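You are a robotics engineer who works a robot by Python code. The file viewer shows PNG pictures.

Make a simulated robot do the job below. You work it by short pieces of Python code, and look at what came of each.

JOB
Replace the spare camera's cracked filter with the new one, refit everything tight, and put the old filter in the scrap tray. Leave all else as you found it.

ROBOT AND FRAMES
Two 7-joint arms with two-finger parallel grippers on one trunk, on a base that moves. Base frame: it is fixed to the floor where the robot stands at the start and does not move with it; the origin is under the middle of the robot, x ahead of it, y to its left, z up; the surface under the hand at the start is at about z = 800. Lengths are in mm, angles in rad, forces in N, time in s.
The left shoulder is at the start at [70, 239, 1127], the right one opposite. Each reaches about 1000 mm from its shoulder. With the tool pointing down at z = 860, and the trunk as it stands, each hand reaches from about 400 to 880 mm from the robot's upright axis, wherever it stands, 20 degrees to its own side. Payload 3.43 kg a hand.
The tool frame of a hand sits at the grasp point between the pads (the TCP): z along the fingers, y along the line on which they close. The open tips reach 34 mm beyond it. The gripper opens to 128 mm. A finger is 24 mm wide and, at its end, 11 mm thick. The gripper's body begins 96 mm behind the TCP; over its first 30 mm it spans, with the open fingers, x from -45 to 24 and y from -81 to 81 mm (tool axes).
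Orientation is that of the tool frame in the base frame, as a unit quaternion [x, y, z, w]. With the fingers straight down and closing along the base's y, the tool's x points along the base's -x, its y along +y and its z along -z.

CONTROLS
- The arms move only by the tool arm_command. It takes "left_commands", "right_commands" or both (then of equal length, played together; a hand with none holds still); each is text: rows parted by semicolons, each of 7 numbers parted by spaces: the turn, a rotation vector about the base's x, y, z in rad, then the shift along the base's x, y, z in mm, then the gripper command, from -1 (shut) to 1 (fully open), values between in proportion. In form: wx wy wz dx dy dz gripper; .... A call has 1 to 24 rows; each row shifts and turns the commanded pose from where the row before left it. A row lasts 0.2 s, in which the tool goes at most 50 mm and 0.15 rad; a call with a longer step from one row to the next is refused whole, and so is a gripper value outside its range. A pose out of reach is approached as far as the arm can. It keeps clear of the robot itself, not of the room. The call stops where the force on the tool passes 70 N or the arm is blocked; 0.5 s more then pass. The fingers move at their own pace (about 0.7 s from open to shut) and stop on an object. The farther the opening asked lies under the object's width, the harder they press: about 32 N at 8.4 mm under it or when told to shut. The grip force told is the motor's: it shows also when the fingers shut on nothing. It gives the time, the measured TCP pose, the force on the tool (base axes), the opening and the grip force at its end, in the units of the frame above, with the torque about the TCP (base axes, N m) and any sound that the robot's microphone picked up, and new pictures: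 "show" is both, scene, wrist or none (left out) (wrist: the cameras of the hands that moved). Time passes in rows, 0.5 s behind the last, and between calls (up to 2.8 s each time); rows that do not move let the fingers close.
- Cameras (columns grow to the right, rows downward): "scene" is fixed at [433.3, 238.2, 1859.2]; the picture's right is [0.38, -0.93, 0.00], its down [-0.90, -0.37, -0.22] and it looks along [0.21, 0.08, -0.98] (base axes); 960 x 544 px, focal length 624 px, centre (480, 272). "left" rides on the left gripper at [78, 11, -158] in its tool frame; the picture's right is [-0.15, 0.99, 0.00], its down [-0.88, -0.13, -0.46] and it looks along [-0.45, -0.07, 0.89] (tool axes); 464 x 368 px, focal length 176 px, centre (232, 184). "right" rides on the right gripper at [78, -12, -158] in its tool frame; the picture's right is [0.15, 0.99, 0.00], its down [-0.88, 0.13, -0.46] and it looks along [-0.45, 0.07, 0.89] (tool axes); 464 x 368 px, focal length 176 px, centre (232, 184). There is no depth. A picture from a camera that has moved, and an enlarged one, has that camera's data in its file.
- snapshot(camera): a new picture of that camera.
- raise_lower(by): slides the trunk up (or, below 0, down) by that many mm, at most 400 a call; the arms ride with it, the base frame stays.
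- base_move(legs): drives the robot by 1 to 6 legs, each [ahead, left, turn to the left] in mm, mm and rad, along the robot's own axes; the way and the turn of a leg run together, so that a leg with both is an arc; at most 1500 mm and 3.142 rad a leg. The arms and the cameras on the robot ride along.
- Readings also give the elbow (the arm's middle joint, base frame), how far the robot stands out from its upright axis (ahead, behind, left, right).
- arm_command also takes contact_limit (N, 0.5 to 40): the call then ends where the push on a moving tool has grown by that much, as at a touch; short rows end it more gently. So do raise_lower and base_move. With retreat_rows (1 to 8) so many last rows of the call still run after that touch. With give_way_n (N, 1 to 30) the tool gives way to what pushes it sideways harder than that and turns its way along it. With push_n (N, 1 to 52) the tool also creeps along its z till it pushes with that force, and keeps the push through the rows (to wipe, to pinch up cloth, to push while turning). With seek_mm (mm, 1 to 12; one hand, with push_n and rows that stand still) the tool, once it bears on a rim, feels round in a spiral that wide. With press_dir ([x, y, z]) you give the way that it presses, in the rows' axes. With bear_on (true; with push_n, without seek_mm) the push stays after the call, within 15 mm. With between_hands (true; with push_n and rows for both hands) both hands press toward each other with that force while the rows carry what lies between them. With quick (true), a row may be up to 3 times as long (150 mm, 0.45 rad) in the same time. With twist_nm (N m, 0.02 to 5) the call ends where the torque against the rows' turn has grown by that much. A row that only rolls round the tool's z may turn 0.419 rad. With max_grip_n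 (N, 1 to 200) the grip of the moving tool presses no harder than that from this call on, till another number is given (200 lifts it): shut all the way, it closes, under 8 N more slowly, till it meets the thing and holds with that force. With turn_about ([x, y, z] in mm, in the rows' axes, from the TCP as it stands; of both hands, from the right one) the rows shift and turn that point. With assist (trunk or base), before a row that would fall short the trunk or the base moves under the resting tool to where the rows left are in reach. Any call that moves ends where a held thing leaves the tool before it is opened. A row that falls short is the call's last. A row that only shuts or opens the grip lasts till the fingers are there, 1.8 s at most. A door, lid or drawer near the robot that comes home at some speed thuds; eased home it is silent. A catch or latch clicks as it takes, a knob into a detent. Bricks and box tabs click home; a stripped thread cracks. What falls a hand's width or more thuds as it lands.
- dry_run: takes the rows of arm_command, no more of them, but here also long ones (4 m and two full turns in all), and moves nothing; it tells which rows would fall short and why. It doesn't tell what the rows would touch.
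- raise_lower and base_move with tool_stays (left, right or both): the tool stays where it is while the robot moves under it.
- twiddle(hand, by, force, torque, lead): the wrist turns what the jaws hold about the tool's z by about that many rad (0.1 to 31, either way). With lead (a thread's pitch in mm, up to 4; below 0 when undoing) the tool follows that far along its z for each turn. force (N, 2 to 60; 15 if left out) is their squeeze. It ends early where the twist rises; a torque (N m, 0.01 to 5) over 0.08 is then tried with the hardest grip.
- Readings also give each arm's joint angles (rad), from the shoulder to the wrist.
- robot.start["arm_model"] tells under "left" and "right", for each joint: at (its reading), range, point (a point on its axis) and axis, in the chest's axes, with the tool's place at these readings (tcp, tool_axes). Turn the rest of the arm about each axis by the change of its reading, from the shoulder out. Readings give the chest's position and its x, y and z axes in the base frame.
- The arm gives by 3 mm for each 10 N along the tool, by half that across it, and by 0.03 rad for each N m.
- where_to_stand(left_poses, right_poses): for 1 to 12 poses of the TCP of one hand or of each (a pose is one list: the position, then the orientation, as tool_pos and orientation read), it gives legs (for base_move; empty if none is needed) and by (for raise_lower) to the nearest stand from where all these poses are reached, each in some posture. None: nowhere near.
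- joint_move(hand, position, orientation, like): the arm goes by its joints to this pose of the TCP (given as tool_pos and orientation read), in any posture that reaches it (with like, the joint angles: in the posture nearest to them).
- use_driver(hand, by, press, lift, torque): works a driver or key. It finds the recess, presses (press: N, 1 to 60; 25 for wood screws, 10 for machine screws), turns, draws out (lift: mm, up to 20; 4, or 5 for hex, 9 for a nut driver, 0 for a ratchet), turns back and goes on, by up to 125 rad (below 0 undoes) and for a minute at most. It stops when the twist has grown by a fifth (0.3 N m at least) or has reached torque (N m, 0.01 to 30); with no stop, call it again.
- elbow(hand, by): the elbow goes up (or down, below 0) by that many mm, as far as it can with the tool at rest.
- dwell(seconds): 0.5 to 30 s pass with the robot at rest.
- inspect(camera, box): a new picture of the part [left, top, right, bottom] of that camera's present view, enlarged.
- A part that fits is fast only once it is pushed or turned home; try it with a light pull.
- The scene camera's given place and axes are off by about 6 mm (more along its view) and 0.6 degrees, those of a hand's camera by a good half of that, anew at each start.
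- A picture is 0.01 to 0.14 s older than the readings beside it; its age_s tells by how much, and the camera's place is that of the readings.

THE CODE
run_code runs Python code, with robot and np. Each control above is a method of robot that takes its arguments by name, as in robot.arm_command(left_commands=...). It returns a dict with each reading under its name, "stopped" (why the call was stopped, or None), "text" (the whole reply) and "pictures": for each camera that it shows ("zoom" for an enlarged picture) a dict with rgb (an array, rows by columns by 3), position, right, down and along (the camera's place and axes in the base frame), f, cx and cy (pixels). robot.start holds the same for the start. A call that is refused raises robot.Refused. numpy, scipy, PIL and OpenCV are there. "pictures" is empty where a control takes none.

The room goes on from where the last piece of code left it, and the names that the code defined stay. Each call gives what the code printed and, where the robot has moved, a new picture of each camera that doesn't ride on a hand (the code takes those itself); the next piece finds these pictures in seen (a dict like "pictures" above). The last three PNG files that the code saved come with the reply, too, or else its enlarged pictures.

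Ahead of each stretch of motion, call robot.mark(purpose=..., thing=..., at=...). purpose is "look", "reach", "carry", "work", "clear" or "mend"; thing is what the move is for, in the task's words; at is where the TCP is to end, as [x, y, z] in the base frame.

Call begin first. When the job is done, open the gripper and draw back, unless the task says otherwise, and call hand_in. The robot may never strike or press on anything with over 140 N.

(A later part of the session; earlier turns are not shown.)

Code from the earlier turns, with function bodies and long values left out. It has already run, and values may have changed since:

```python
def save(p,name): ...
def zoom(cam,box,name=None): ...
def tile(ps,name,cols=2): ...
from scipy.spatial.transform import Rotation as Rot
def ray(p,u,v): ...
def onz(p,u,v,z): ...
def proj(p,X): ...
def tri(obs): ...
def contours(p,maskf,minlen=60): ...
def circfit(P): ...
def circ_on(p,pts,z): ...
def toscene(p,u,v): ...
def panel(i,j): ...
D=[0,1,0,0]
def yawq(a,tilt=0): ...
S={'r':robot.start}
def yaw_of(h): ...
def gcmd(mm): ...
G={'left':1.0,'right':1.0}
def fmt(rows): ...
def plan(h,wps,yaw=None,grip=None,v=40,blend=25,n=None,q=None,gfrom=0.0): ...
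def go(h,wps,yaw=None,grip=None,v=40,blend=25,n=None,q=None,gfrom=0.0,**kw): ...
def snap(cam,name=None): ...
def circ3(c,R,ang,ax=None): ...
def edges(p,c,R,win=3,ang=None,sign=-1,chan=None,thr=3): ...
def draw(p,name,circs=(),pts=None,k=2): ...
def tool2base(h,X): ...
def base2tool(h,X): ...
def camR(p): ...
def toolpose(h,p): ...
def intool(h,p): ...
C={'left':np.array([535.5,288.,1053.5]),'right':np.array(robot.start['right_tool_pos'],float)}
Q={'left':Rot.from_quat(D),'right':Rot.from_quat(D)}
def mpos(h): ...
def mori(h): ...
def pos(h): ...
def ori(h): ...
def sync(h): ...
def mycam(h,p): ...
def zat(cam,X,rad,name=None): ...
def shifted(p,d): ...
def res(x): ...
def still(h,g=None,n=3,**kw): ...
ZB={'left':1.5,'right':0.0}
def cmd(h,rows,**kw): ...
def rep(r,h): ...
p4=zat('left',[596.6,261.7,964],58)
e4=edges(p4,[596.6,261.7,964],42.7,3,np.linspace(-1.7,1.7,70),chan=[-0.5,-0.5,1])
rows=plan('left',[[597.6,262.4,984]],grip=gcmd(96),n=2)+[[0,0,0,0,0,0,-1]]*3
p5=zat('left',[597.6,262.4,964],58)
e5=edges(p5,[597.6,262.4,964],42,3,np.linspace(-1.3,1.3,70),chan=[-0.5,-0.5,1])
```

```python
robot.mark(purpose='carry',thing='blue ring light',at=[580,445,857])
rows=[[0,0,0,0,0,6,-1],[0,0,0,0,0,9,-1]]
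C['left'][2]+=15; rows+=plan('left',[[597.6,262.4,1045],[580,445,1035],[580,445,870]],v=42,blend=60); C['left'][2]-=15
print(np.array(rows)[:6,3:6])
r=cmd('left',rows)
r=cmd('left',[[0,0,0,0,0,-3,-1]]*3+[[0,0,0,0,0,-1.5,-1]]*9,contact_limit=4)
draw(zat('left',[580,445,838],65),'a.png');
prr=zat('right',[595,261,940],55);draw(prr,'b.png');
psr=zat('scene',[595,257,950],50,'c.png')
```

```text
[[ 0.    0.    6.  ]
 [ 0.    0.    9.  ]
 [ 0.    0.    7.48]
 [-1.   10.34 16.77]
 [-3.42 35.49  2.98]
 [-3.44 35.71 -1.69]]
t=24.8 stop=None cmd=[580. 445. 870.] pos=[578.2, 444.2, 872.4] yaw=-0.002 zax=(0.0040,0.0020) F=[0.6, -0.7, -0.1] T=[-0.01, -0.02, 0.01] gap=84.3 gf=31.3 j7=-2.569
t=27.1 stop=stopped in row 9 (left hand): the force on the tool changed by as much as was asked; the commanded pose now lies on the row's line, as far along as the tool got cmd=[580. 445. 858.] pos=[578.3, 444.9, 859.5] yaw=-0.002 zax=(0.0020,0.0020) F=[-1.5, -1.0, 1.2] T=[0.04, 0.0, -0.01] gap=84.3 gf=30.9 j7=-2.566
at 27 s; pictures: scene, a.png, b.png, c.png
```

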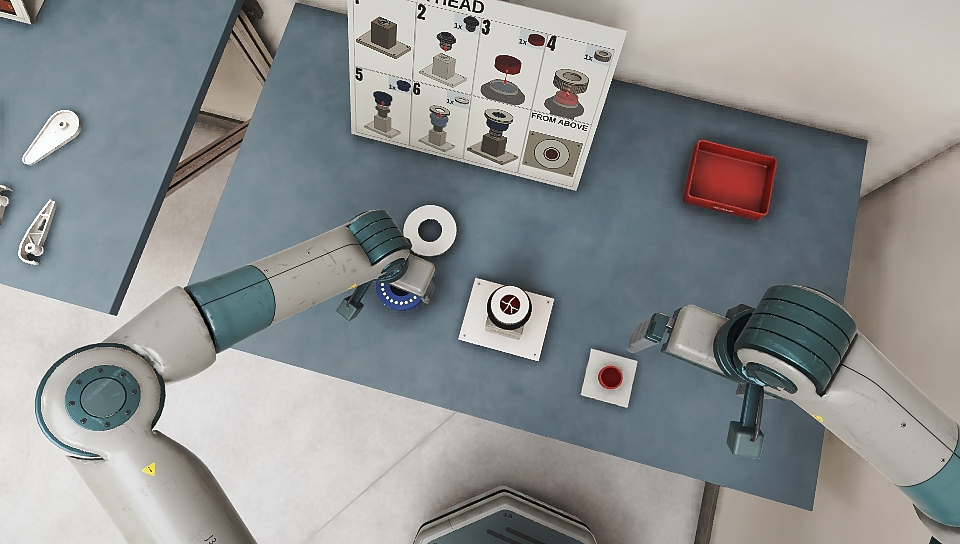

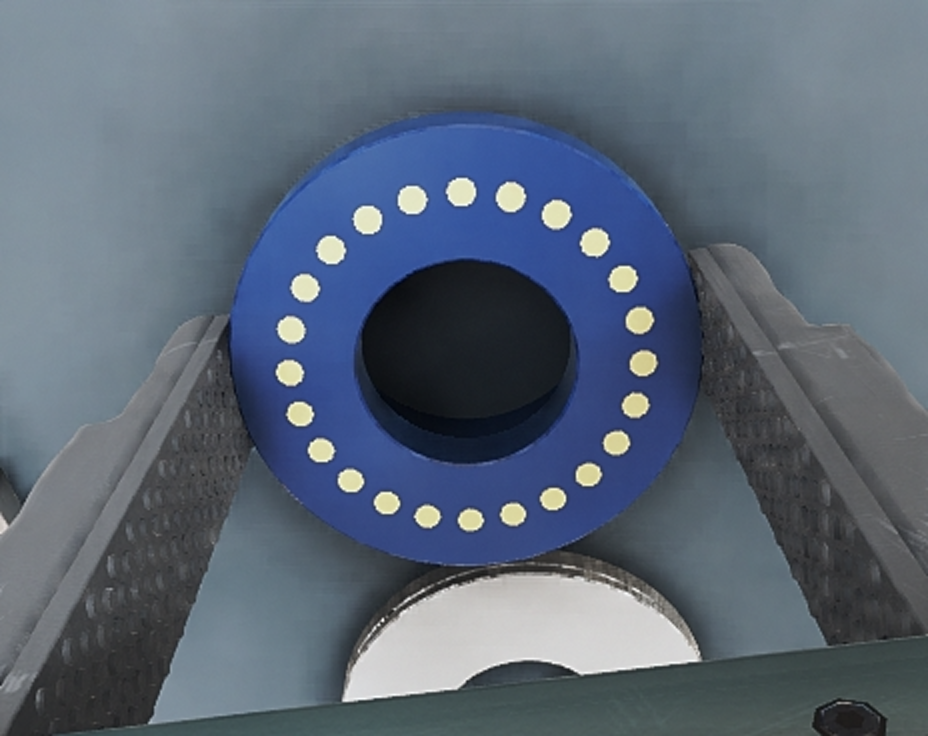

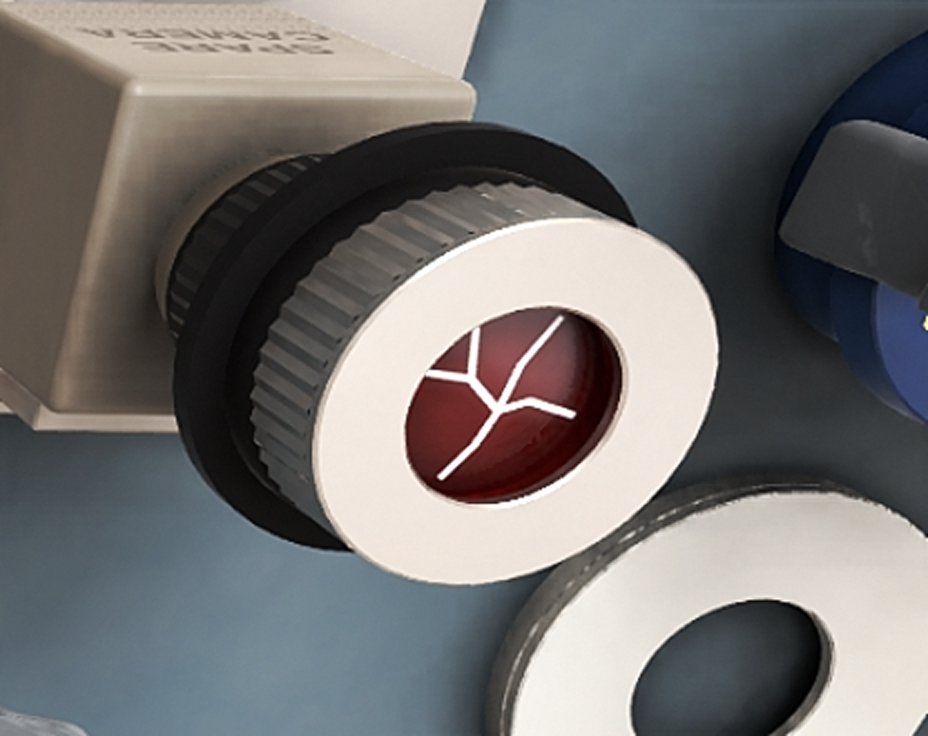

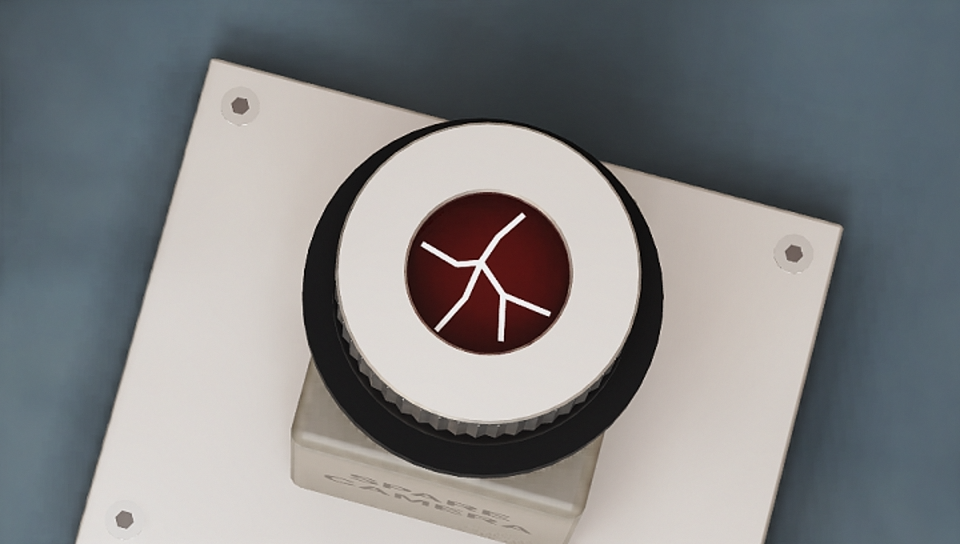

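```python
C['left'][2]=857.3; ZB['left']=2.2
LIGHT_PARK=pos('left')
robot.mark(purpose='clear',thing='blue ring light',at=[580,445,920])
still('left',gcmd(104),1)
robot.mark(purpose='reach',thing='knurled retaining ring',at=[597.4,262.3,971])
r=go('left',[[580,445,1020],[597.4,262.3,1022],[597.4,262.3,971]],v=42,blend=60,grip=gcmd(78),gfrom=0.4)
p6=zat('left',[597.4,262.3,950],45)
e6=edges(p6,[597.4,262.3,950],28,2.5,np.linspace(-1.7,1.7,70))
e6i=edges(p6,[597.4,262.3,950],15.3,2,np.linspace(1.6,4.7,50),sign=1)
for z in (947,949,951,953): print(z,circ_on(p6,e6,z),circ_on(p6,e6i,z))
draw(p6,'a.png',pts=np.r_[e6,e6i]);draw(zat('right',[594.5,261,945],55),'b.png');
```

```text
t=27.6 stop=None cmd=[580.  445.  857.3] pos=[577.8, 443.3, 858.4] yaw=-0.002 zax=(0.0020,0.0020) F=[-0.3, 0.0, -0.7] T=[0.02, -0.03, 0.02] gap=104.3 gf=0.0 j7=-2.566
    {'left_mean force': [-0.19, -0.38, 0.18], 'right_mean force': [-0.12, -0.07, -0.43]}
t=30.5 stop=None cmd=[597.4 262.3 971. ] pos=[594.2, 261.7, 976.0] yaw=-0.002 zax=(0.0040,0.0020) F=[0.2, 0.2, -0.5] T=[0.01, 0.01, 0.02] gap=78.5 gf=0.0 j7=-2.288
947 (array([599.89, 262.46,  27.61]), np.float64(0.04430417292793187)) (array([599.57, 262.47,  14.98]), np.float64(0.07857605655101985))
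949 (array([599.04, 262.56,  27.31]), np.float64(0.0438494569204817)) (array([598.72, 262.57,  14.82]), np.float64(0.07780170549803245))
951 (array([598.19, 262.67,  27.01]), np.float64(0.043393946499445946)) (array([597.87, 262.68,  14.66]), np.float64(0.0770259520705272))
953 (array([597.33, 262.77,  26.71]), np.float64(0.0429376169239255)) (array([597.02, 262.78,  14.49]), np.float64(0.07624877363406757))
at 31 s; pictures: scene, a.png, b.png
```

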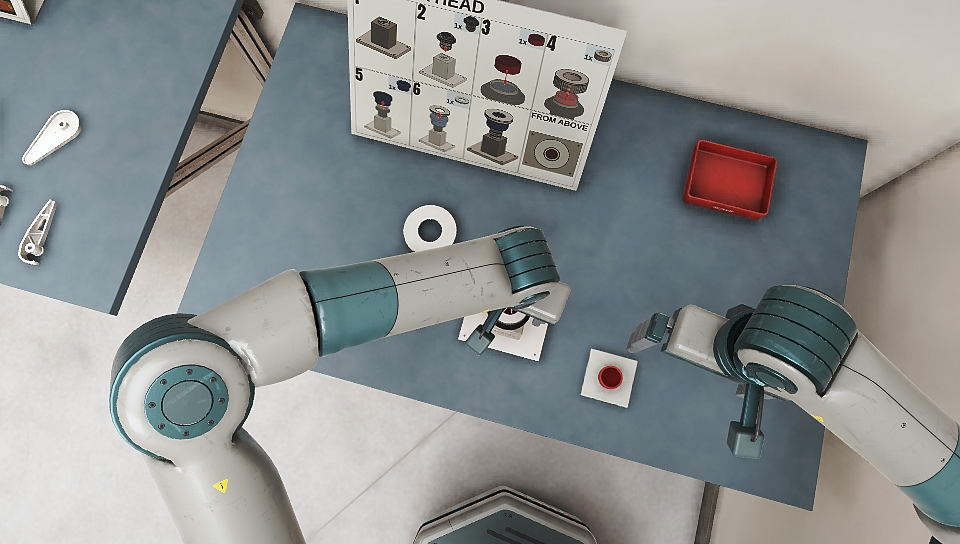

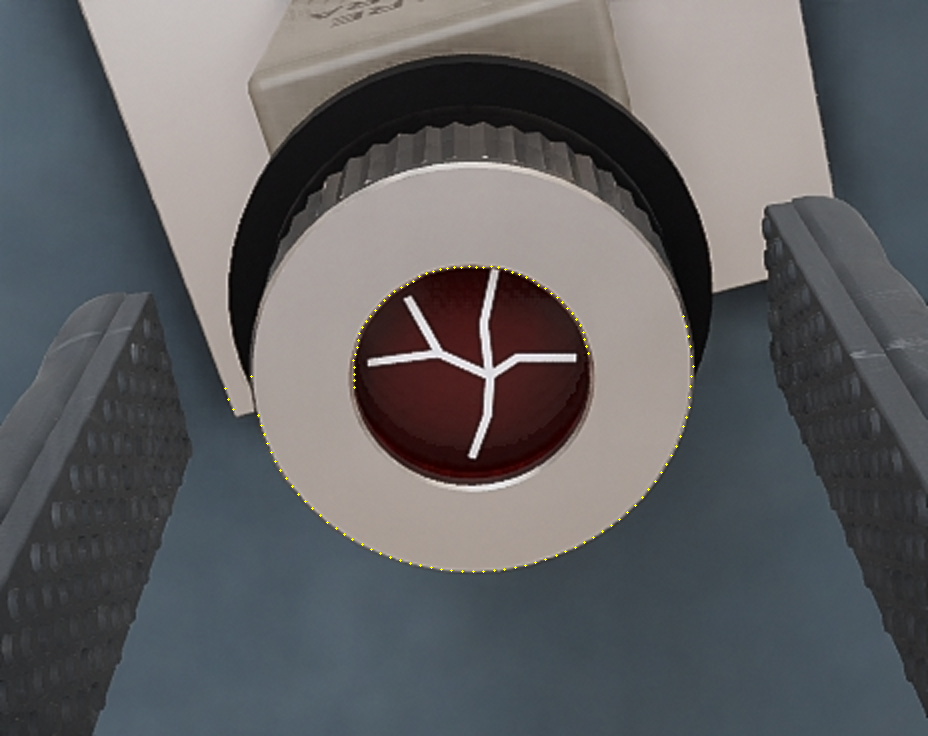

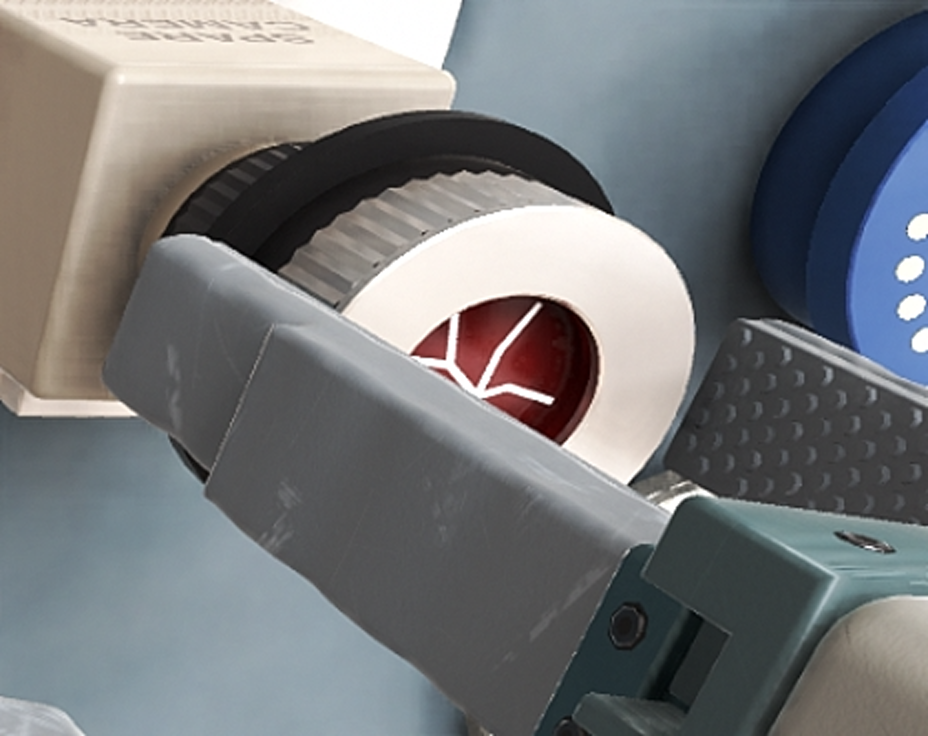

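```python
rows=plan('left',[[598.6,262.6,971]],grip=gcmd(68),n=2)+[[0,0,0,0,0,0,-1]]*3
r=cmd('left',rows)
RING_POSE=pos('left'); p7=zat('left',[598.6,262.6,950],45); b0=zat('right',[594.5,261,935],60)
robot.mark(purpose='work',thing='knurled retaining ring',at=[598.6,262.6,971.3])
r=cmd('left',[[0,0,0.05,0,0,0.01,-1]]*2+[[0,0,0.1,0,0,0.02,-1]]*2+[[0,0,0.2,0,0,0.05,-1]]*5,twist_nm=1.5)
p8=zat('left',[598.6,262.6,950],45)
tile([draw(p7,None),draw(p8,None)],'a.png');tile([draw(b0,None),draw(zat('right',[594.5,261,935],60),None)],'b.png')
```

```text
t=32.1 stop=None cmd=[598.6 262.6 971. ] pos=[598.7, 262.0, 975.6] yaw=0.000 zax=(-0.0020,-0.0020) F=[-2.2, 1.7, 0.9] T=[0.04, 0.04, 0.01] gap=54.7 gf=31.8 j7=-2.302
    {'left_mean force': [-1.04, 1.14, 0.55], 'right_mean force': [0.13, -0.27, 0.23]}
t=34.4 stop=None cmd=[598.6  262.6  971.31] pos=[596.8, 262.7, 974.8] yaw=1.299 zax=(-0.0052,0.0036) F=[-5.0, 3.3, 2.2] T=[0.03, -0.02, 0.0] gap=54.6 gf=31.9 j7=-1.009
at 34 s; pictures: scene, a.png, b.png
```

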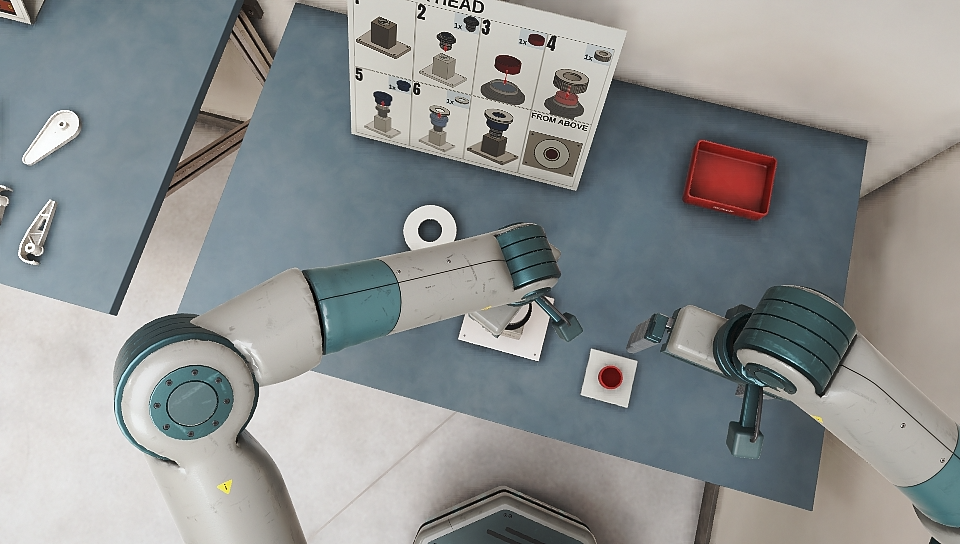

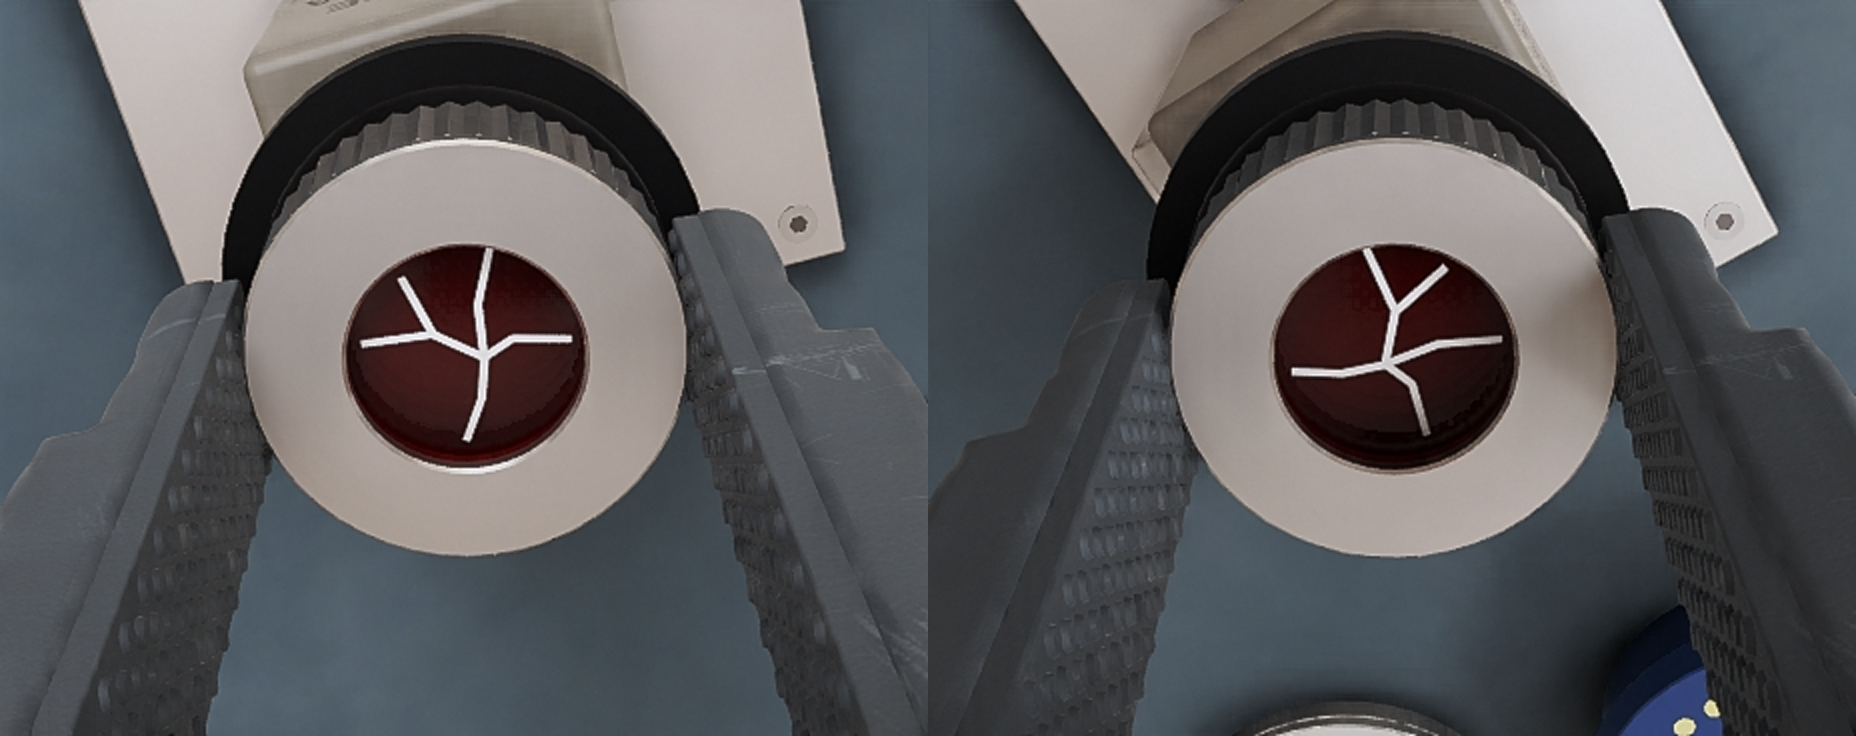

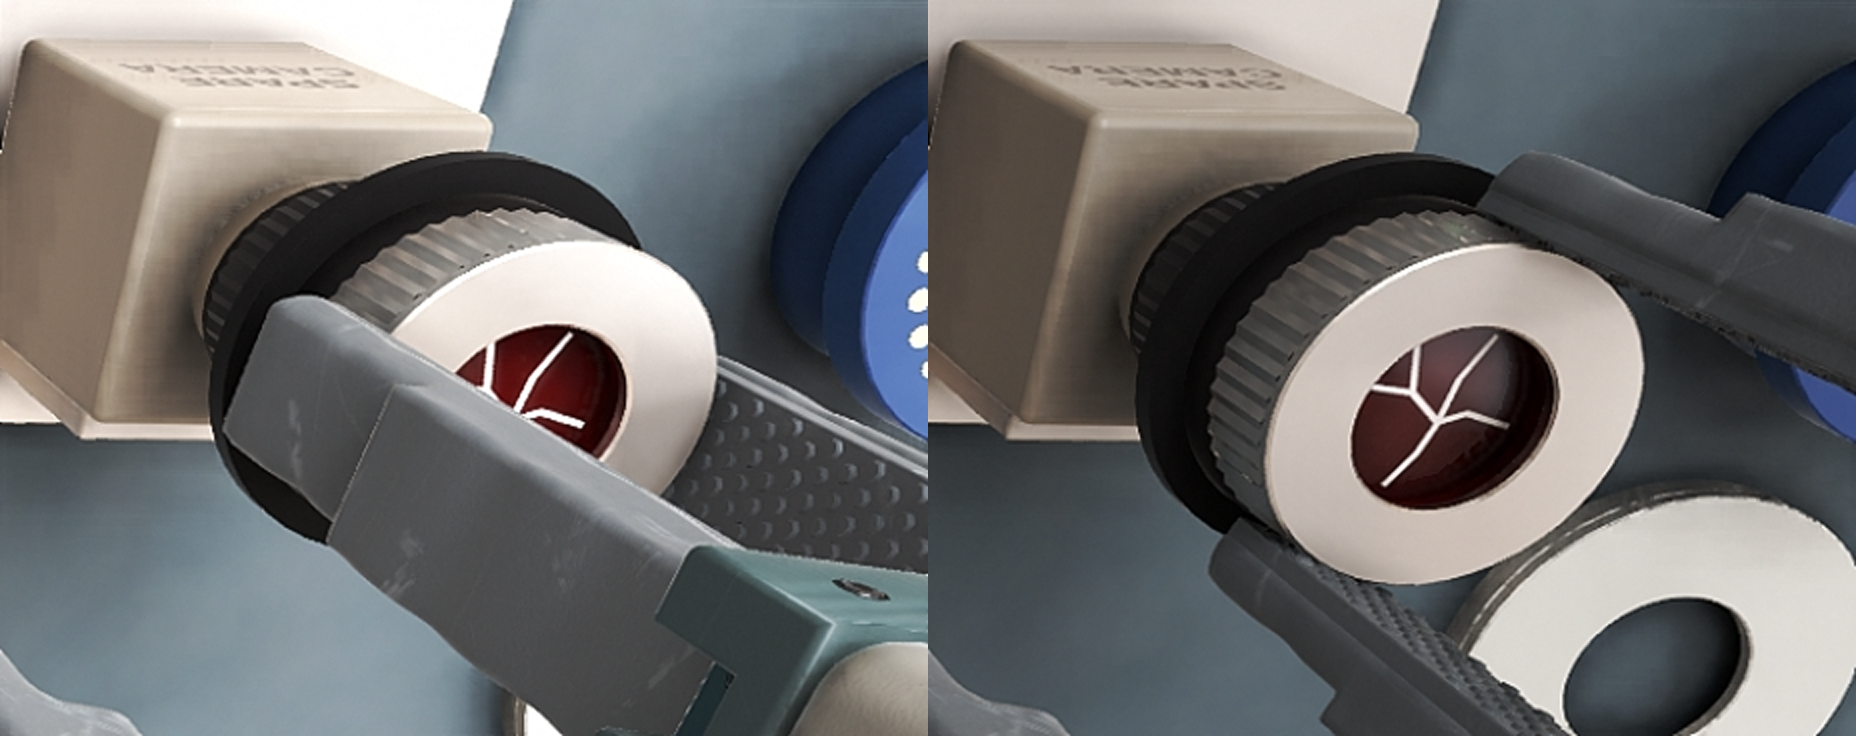

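```python
cR=np.array([597.9,262.6]); eR=np.array([-0.47,-0.15])
def R2(a): return np.array([[np.cos(a),-np.sin(a)],[np.sin(a),np.cos(a)]])
def screwrows(a0,a1,dz,step=0.38,g=-1,e=None,c=None):
    e=eR if e is None else e; c=cR if c is None else c
    n=int(np.ceil(abs(a1-a0)/step)); p=pos('left')[:2]; rows=[]
    for a in np.linspace(a0,a1,n+1)[1:]:
        q=c-R2(a)@e; rows.append([0,0,(a1-a0)/n,*(q-p),dz/n,g]); p=q
    return rows
robot.mark(purpose='work',thing='knurled retaining ring',at=[597.9,262.6,974])
r=cmd('left',screwrows(1.3,3.14,2.2),twist_nm=1.0)
p9=zat('left',[598.6,262.6,950],45)
tile([draw(p9,None),draw(zat('right',[594.5,261,935],60),None)],'a.png')
```

```text
t=36.0 stop=None cmd=[597.43 262.45 973.51] pos=[595.1, 262.0, 975.6] yaw=3.142 zax=(-0.0080,-0.0040) F=[-3.9, -0.3, -2.6] T=[-0.05, 0.15, -0.02] gap=54.6 gf=32.0 j7=0.838
at 36 s; pictures: scene, a.png
```

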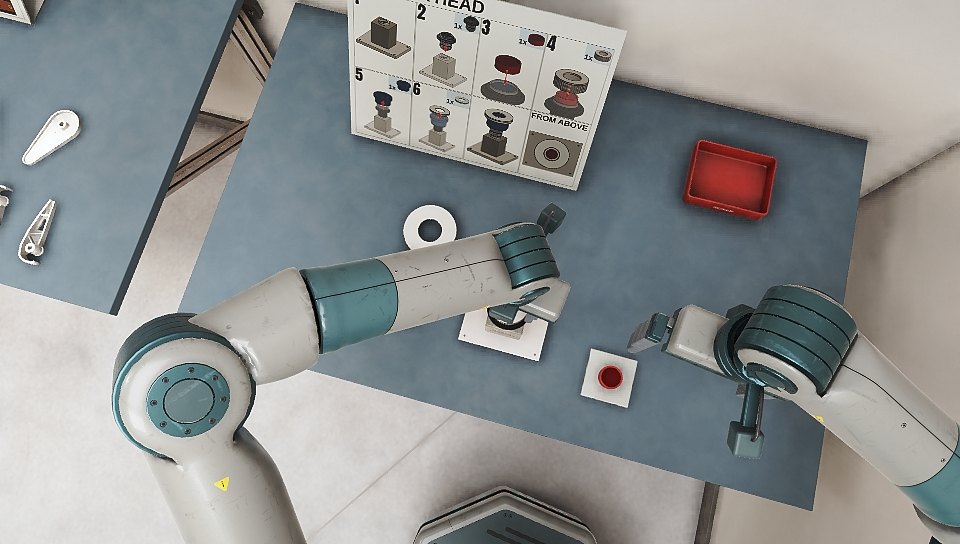

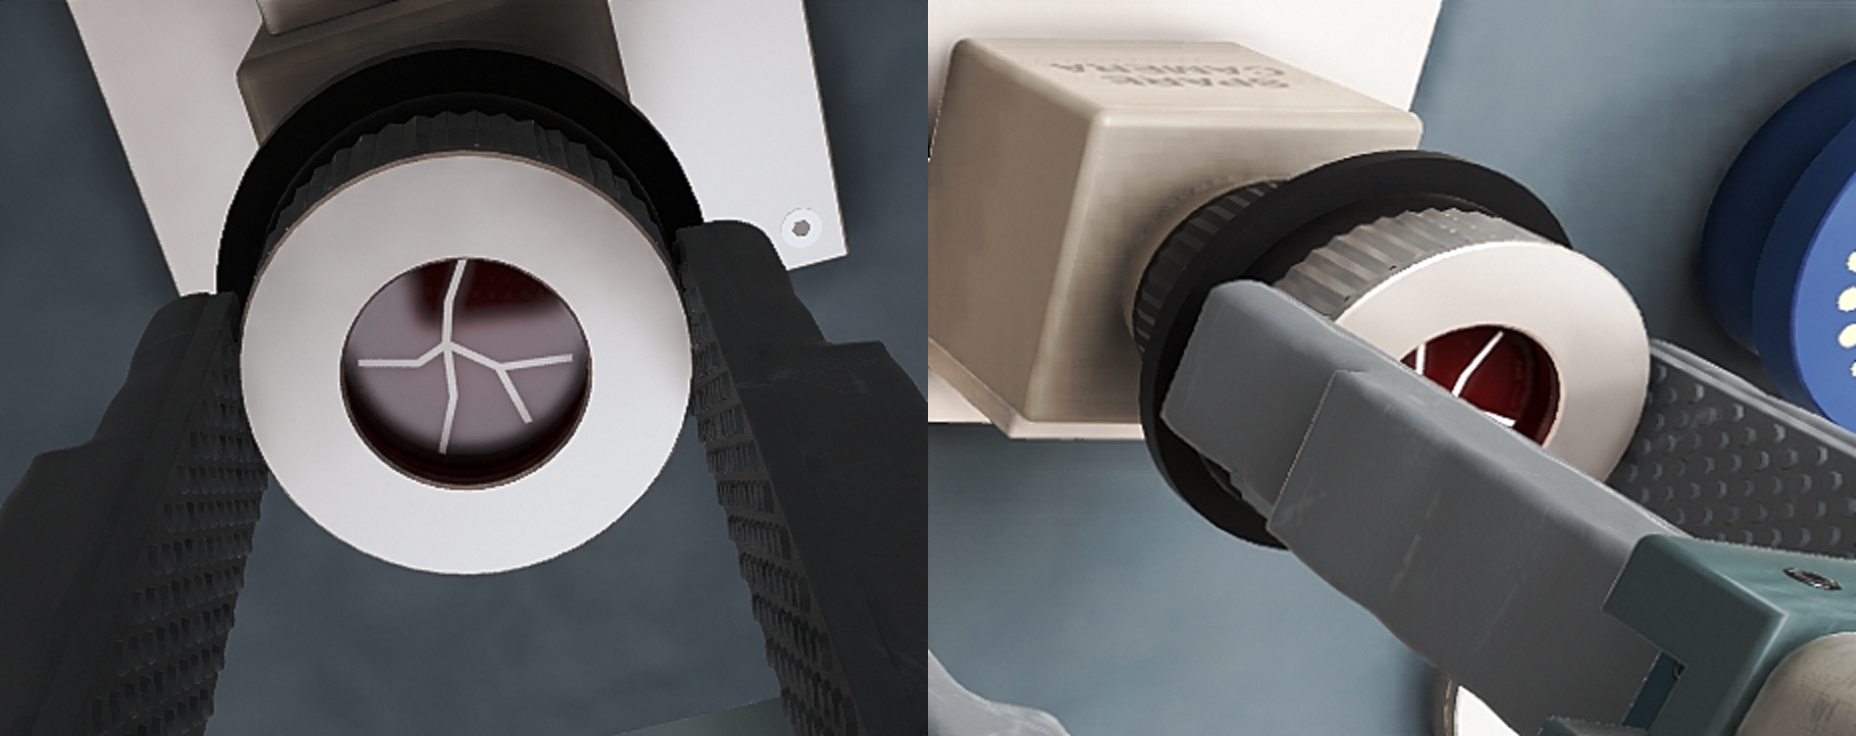

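```python
cR=np.array([597.6,262.6]); eR=np.array([-0.7,-0.15])
r=cmd('left',screwrows(3.14,5.1,1.2),twist_nm=1.0)
p10=zat('left',[598.6,262.6,951],45)
tile([draw(p10,None),draw(zat('right',[594.5,261,935],60),None)],'a.png')
print([ (k,v) for k,v in r.items() if 'allow' in k])
```

```text
t=37.7 stop=None cmd=[598.   262.01 974.71] pos=[596.4, 260.8, 977.1] yaw=-1.184 zax=(0.0027,-0.0067) F=[-0.8, -2.2, -4.1] T=[0.04, -0.08, -0.08] gap=54.6 gf=31.5 j7=2.779
[("left joints allow a turn about the tool's z of", [5.934, -0.175])]
at 38 s; pictures: scene, a.png
```

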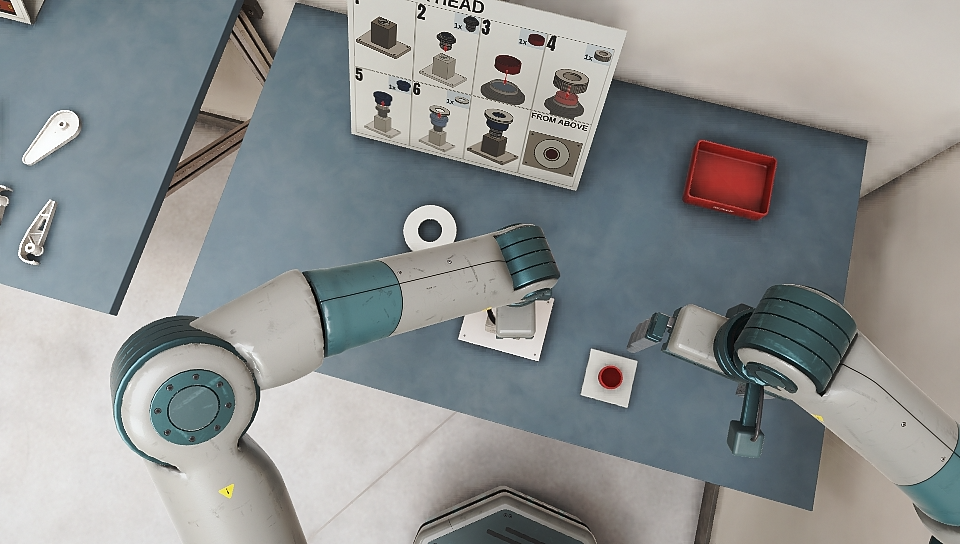

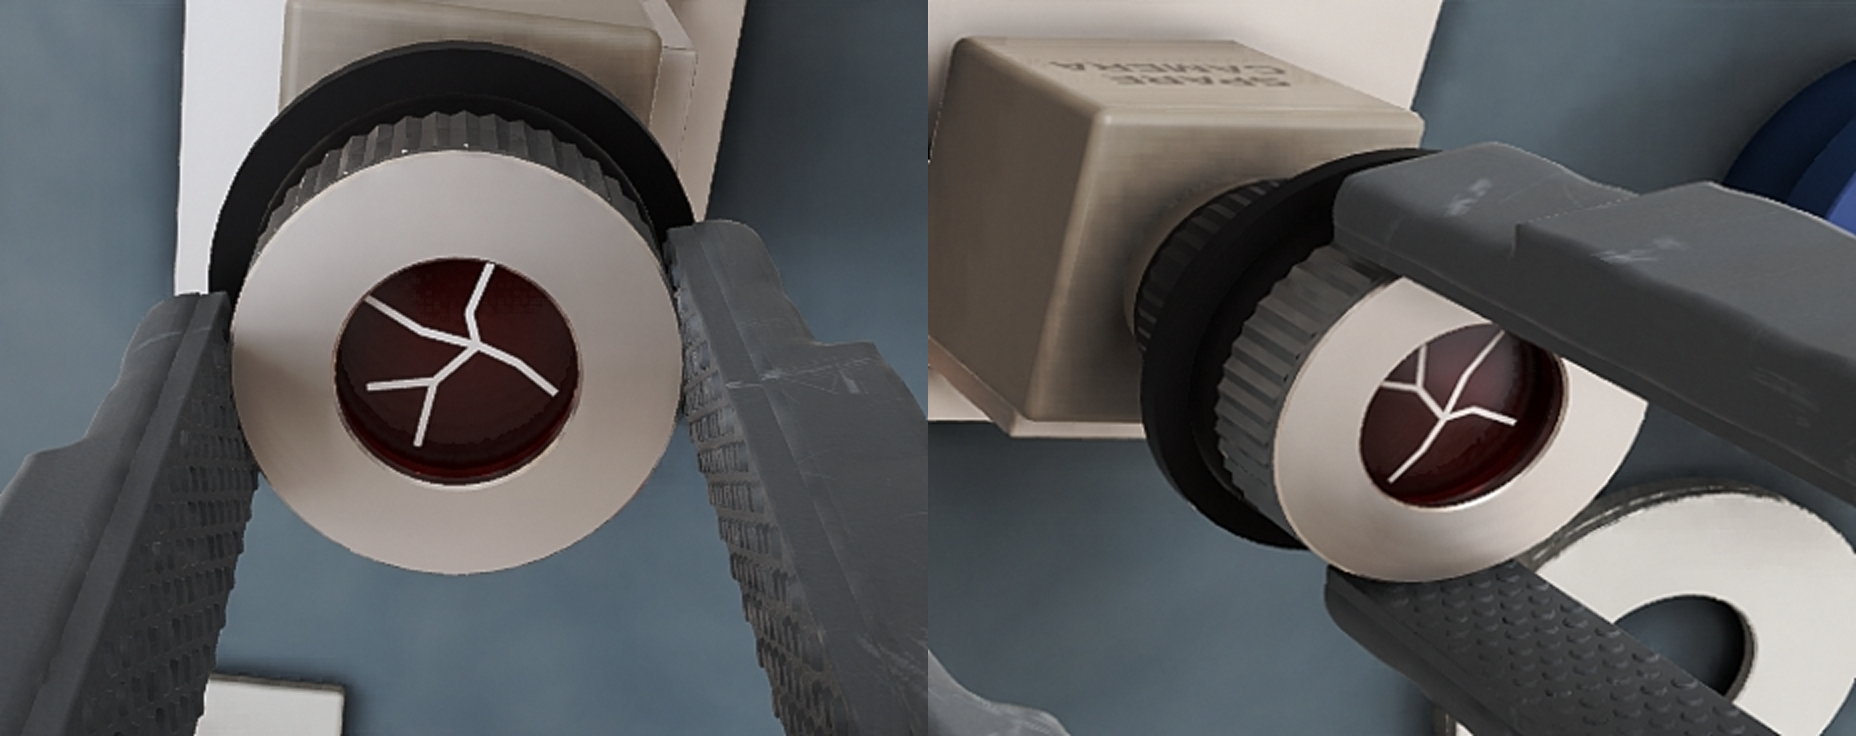

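```python
robot.mark(purpose='work',thing='knurled retaining ring',at=[597.6,262.5,976])
cR=np.array([597.6,262.5]); eR=np.array([0.,0.])
go_=gcmd(70)
rows=[[0,0,0,0,0,-1.4,go_],[0,0,0,0,0,0,go_]]+screwrows(5.1,0,0,step=0.4,g=go_)+[[0,0,0,0,0,0,go_],[0,0,0,0,0,0,-1],[0,0,0,0,0,0,-1]]
r=cmd('left',rows)
p11=zat('left',[597.6,262.6,952],45)
r=cmd('left',screwrows(0,1.9,2.0),twist_nm=1.0)
p12=zat('left',[597.6,262.6,952],45)
tile([draw(p12,None),draw(zat('right',[594.5,261,935],60),None)],'a.png')
```

```text
t=41.9 stop=None cmd=[597.6  262.5  973.31] pos=[596.3, 262.1, 977.2] yaw=0.000 zax=(0.0040,0.0000) F=[0.2, -2.5, 0.1] T=[0.0, -0.01, -0.02] gap=54.6 gf=32.4 j7=-2.21
    {'left_mean force': [0.16, -0.75, 0.22], 'right_mean force': [0.03, -0.08, -0.25]}
t=43.5 stop=None cmd=[597.6  262.5  975.31] pos=[595.4, 260.2, 977.6] yaw=1.899 zax=(-0.0023,-0.0033) F=[-2.7, -0.8, -1.6] T=[0.01, -0.06, -0.02] gap=54.2 gf=31.8 j7=-0.405
at 43 s; pictures: scene, a.png
```

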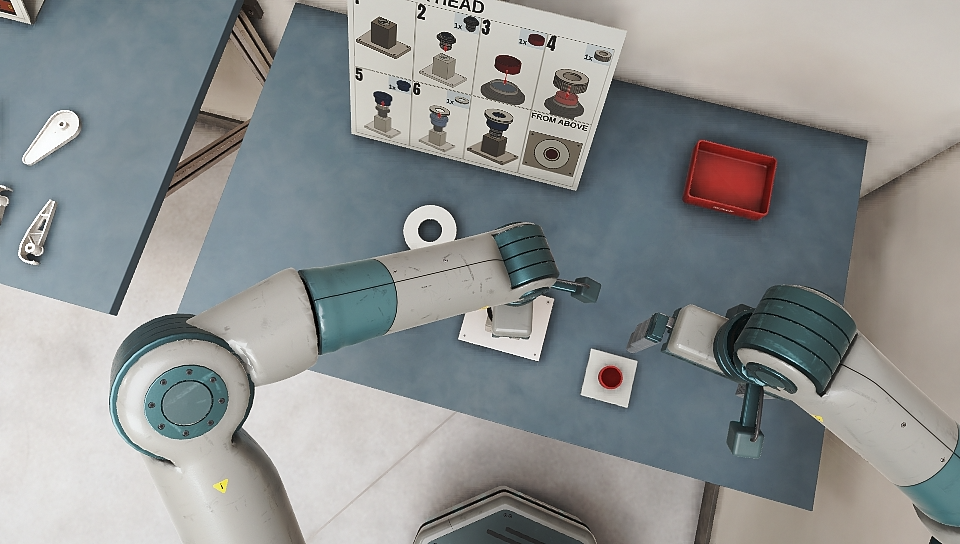

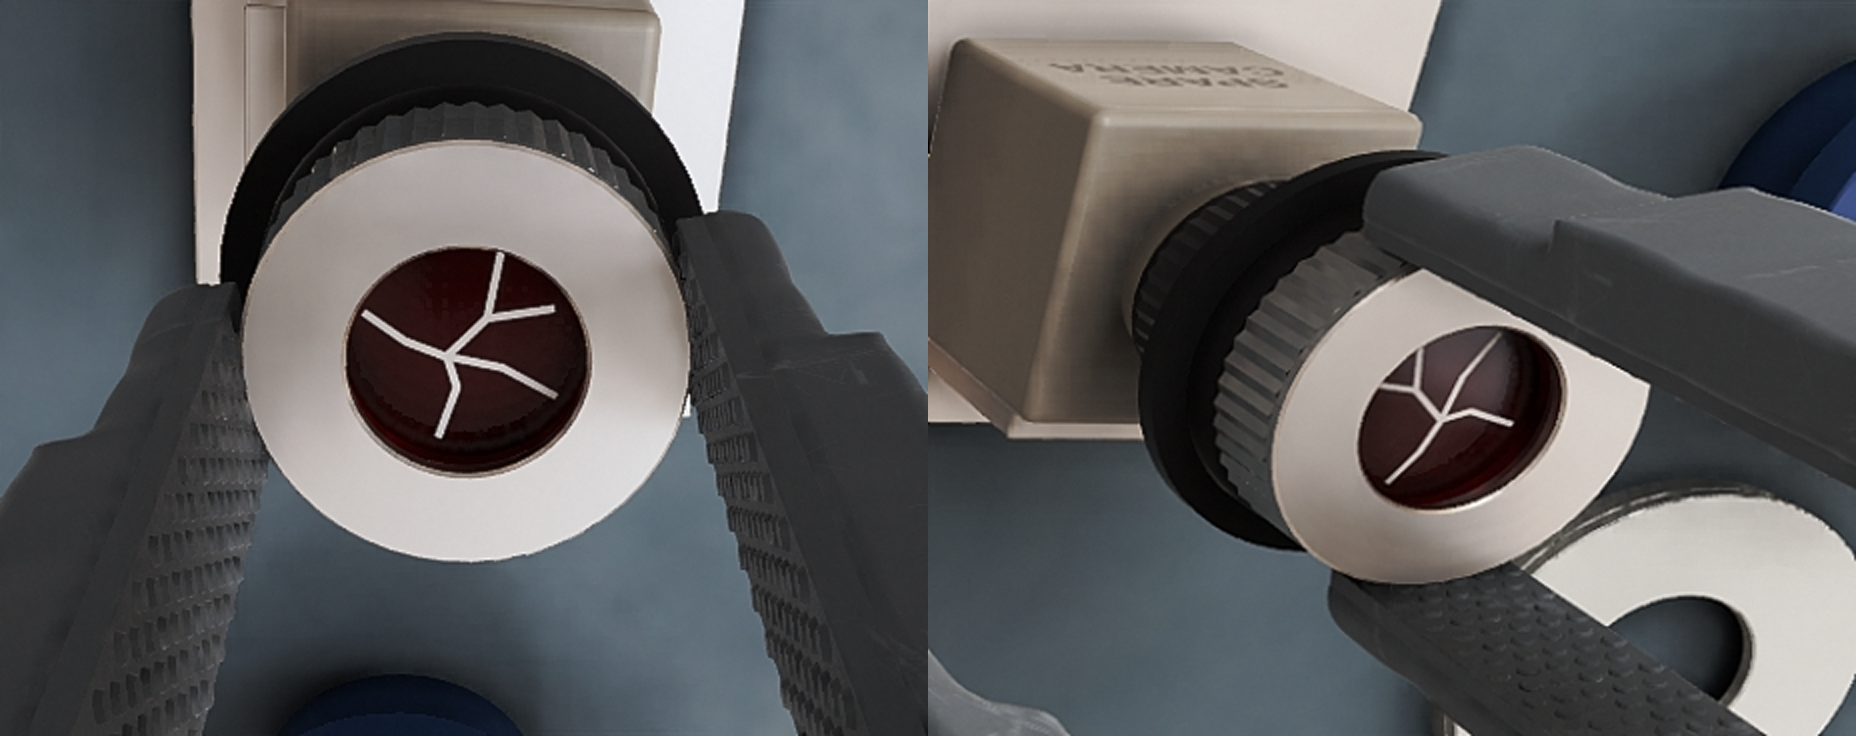

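```python
cR=np.array([597.3,262.4])
r=cmd('left',screwrows(1.9,3.4,1.8),twist_nm=1.0)
p13=zat('left',[597.6,262.6,952],45)
b13=zat('right',[594.5,261,935],60)
tile([draw(p13,None),draw(b13,None)],'a.png')
```

```text
t=44.8 stop=None cmd=[597.3  262.4  977.11] pos=[595.4, 261.6, 978.2] yaw=-2.887 zax=(-0.0037,-0.0025) F=[-1.6, -2.0, -6.3] T=[-0.11, 0.06, 0.01] gap=54.2 gf=31.6 j7=1.084
at 45 s; pictures: scene, a.png
```

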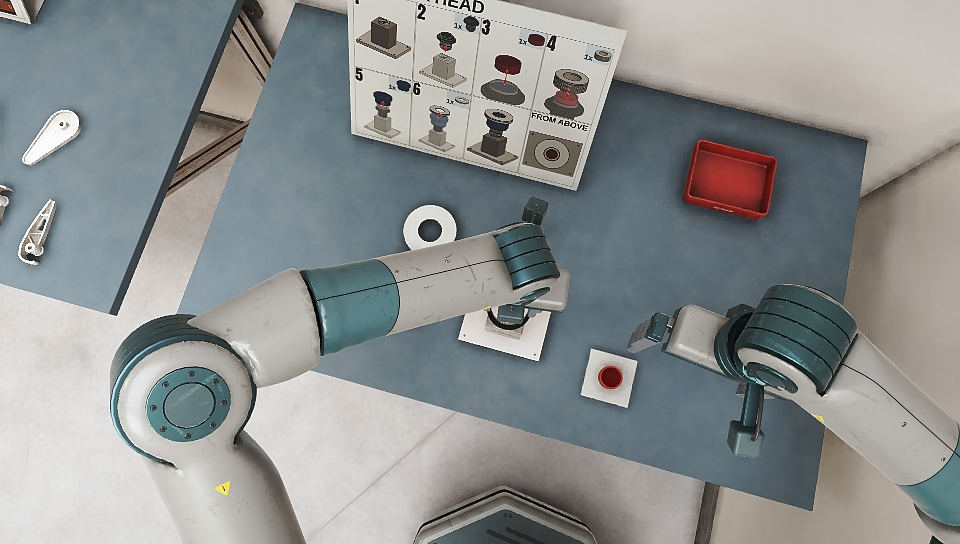

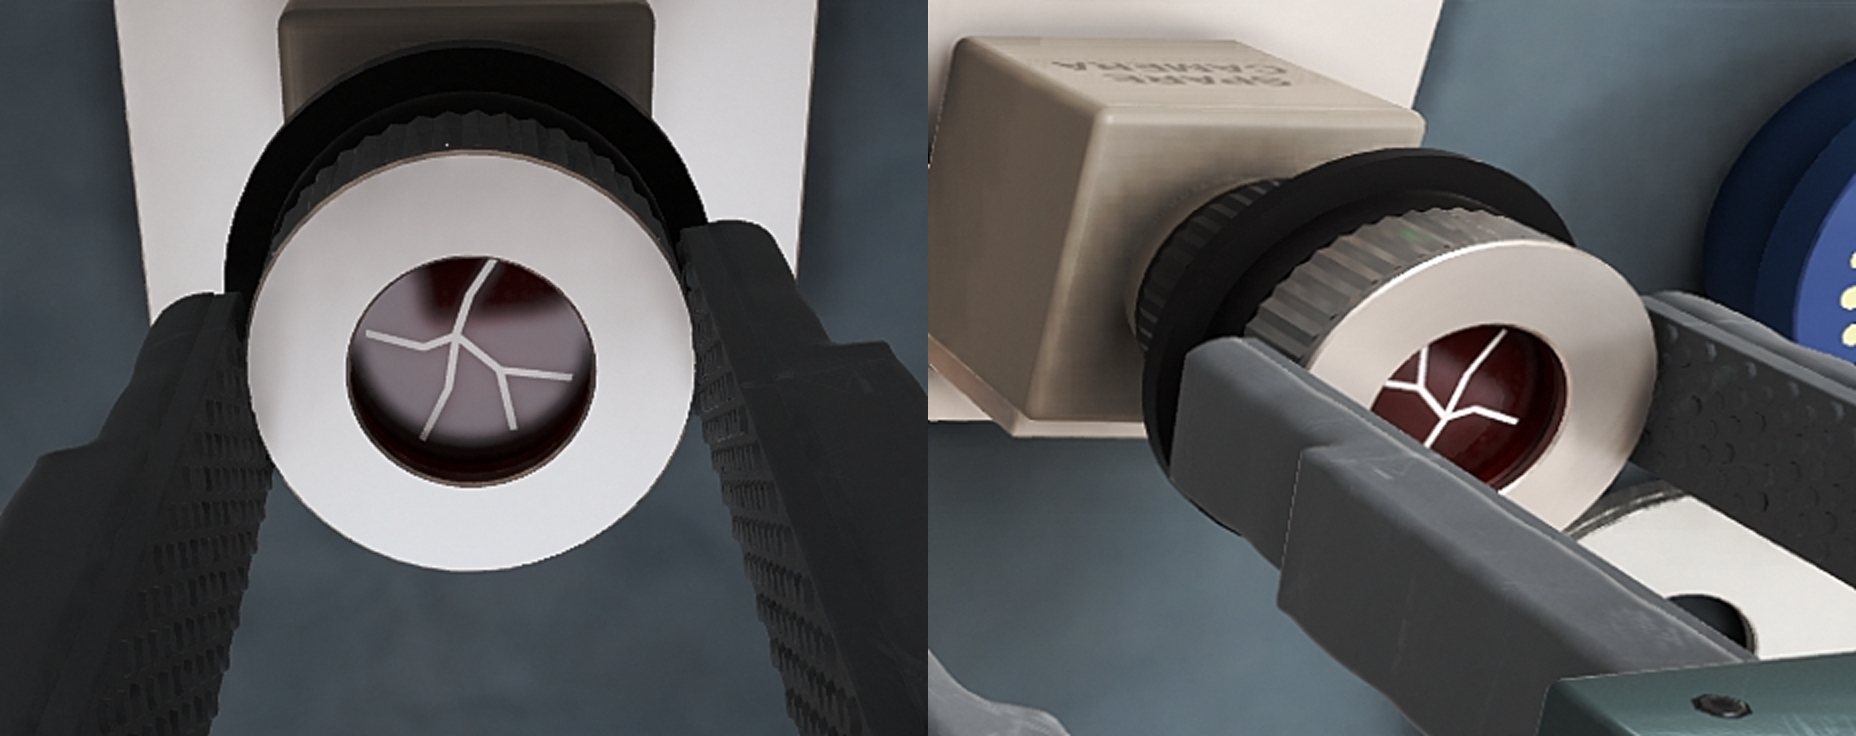

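```python
cR=np.array([597.3,262.2])
r=cmd('left',screwrows(3.4,5.1,0.3),twist_nm=1.0)
p14=zat('left',[597.6,262.6,952],45)
b14=zat('right',[594.5,261,935],60)
tile([draw(p14,None),draw(b14,None)],'a.png')
```

```text
t=46.2 stop=None cmd=[597.3  262.2  977.41] pos=[596.2, 261.9, 978.6] yaw=-1.187 zax=(-0.0006,-0.0044) F=[-0.9, -2.6, -7.2] T=[-0.13, -0.07, 0.03] gap=54.6 gf=31.4 j7=2.775
at 46 s; pictures: scene, a.png
```

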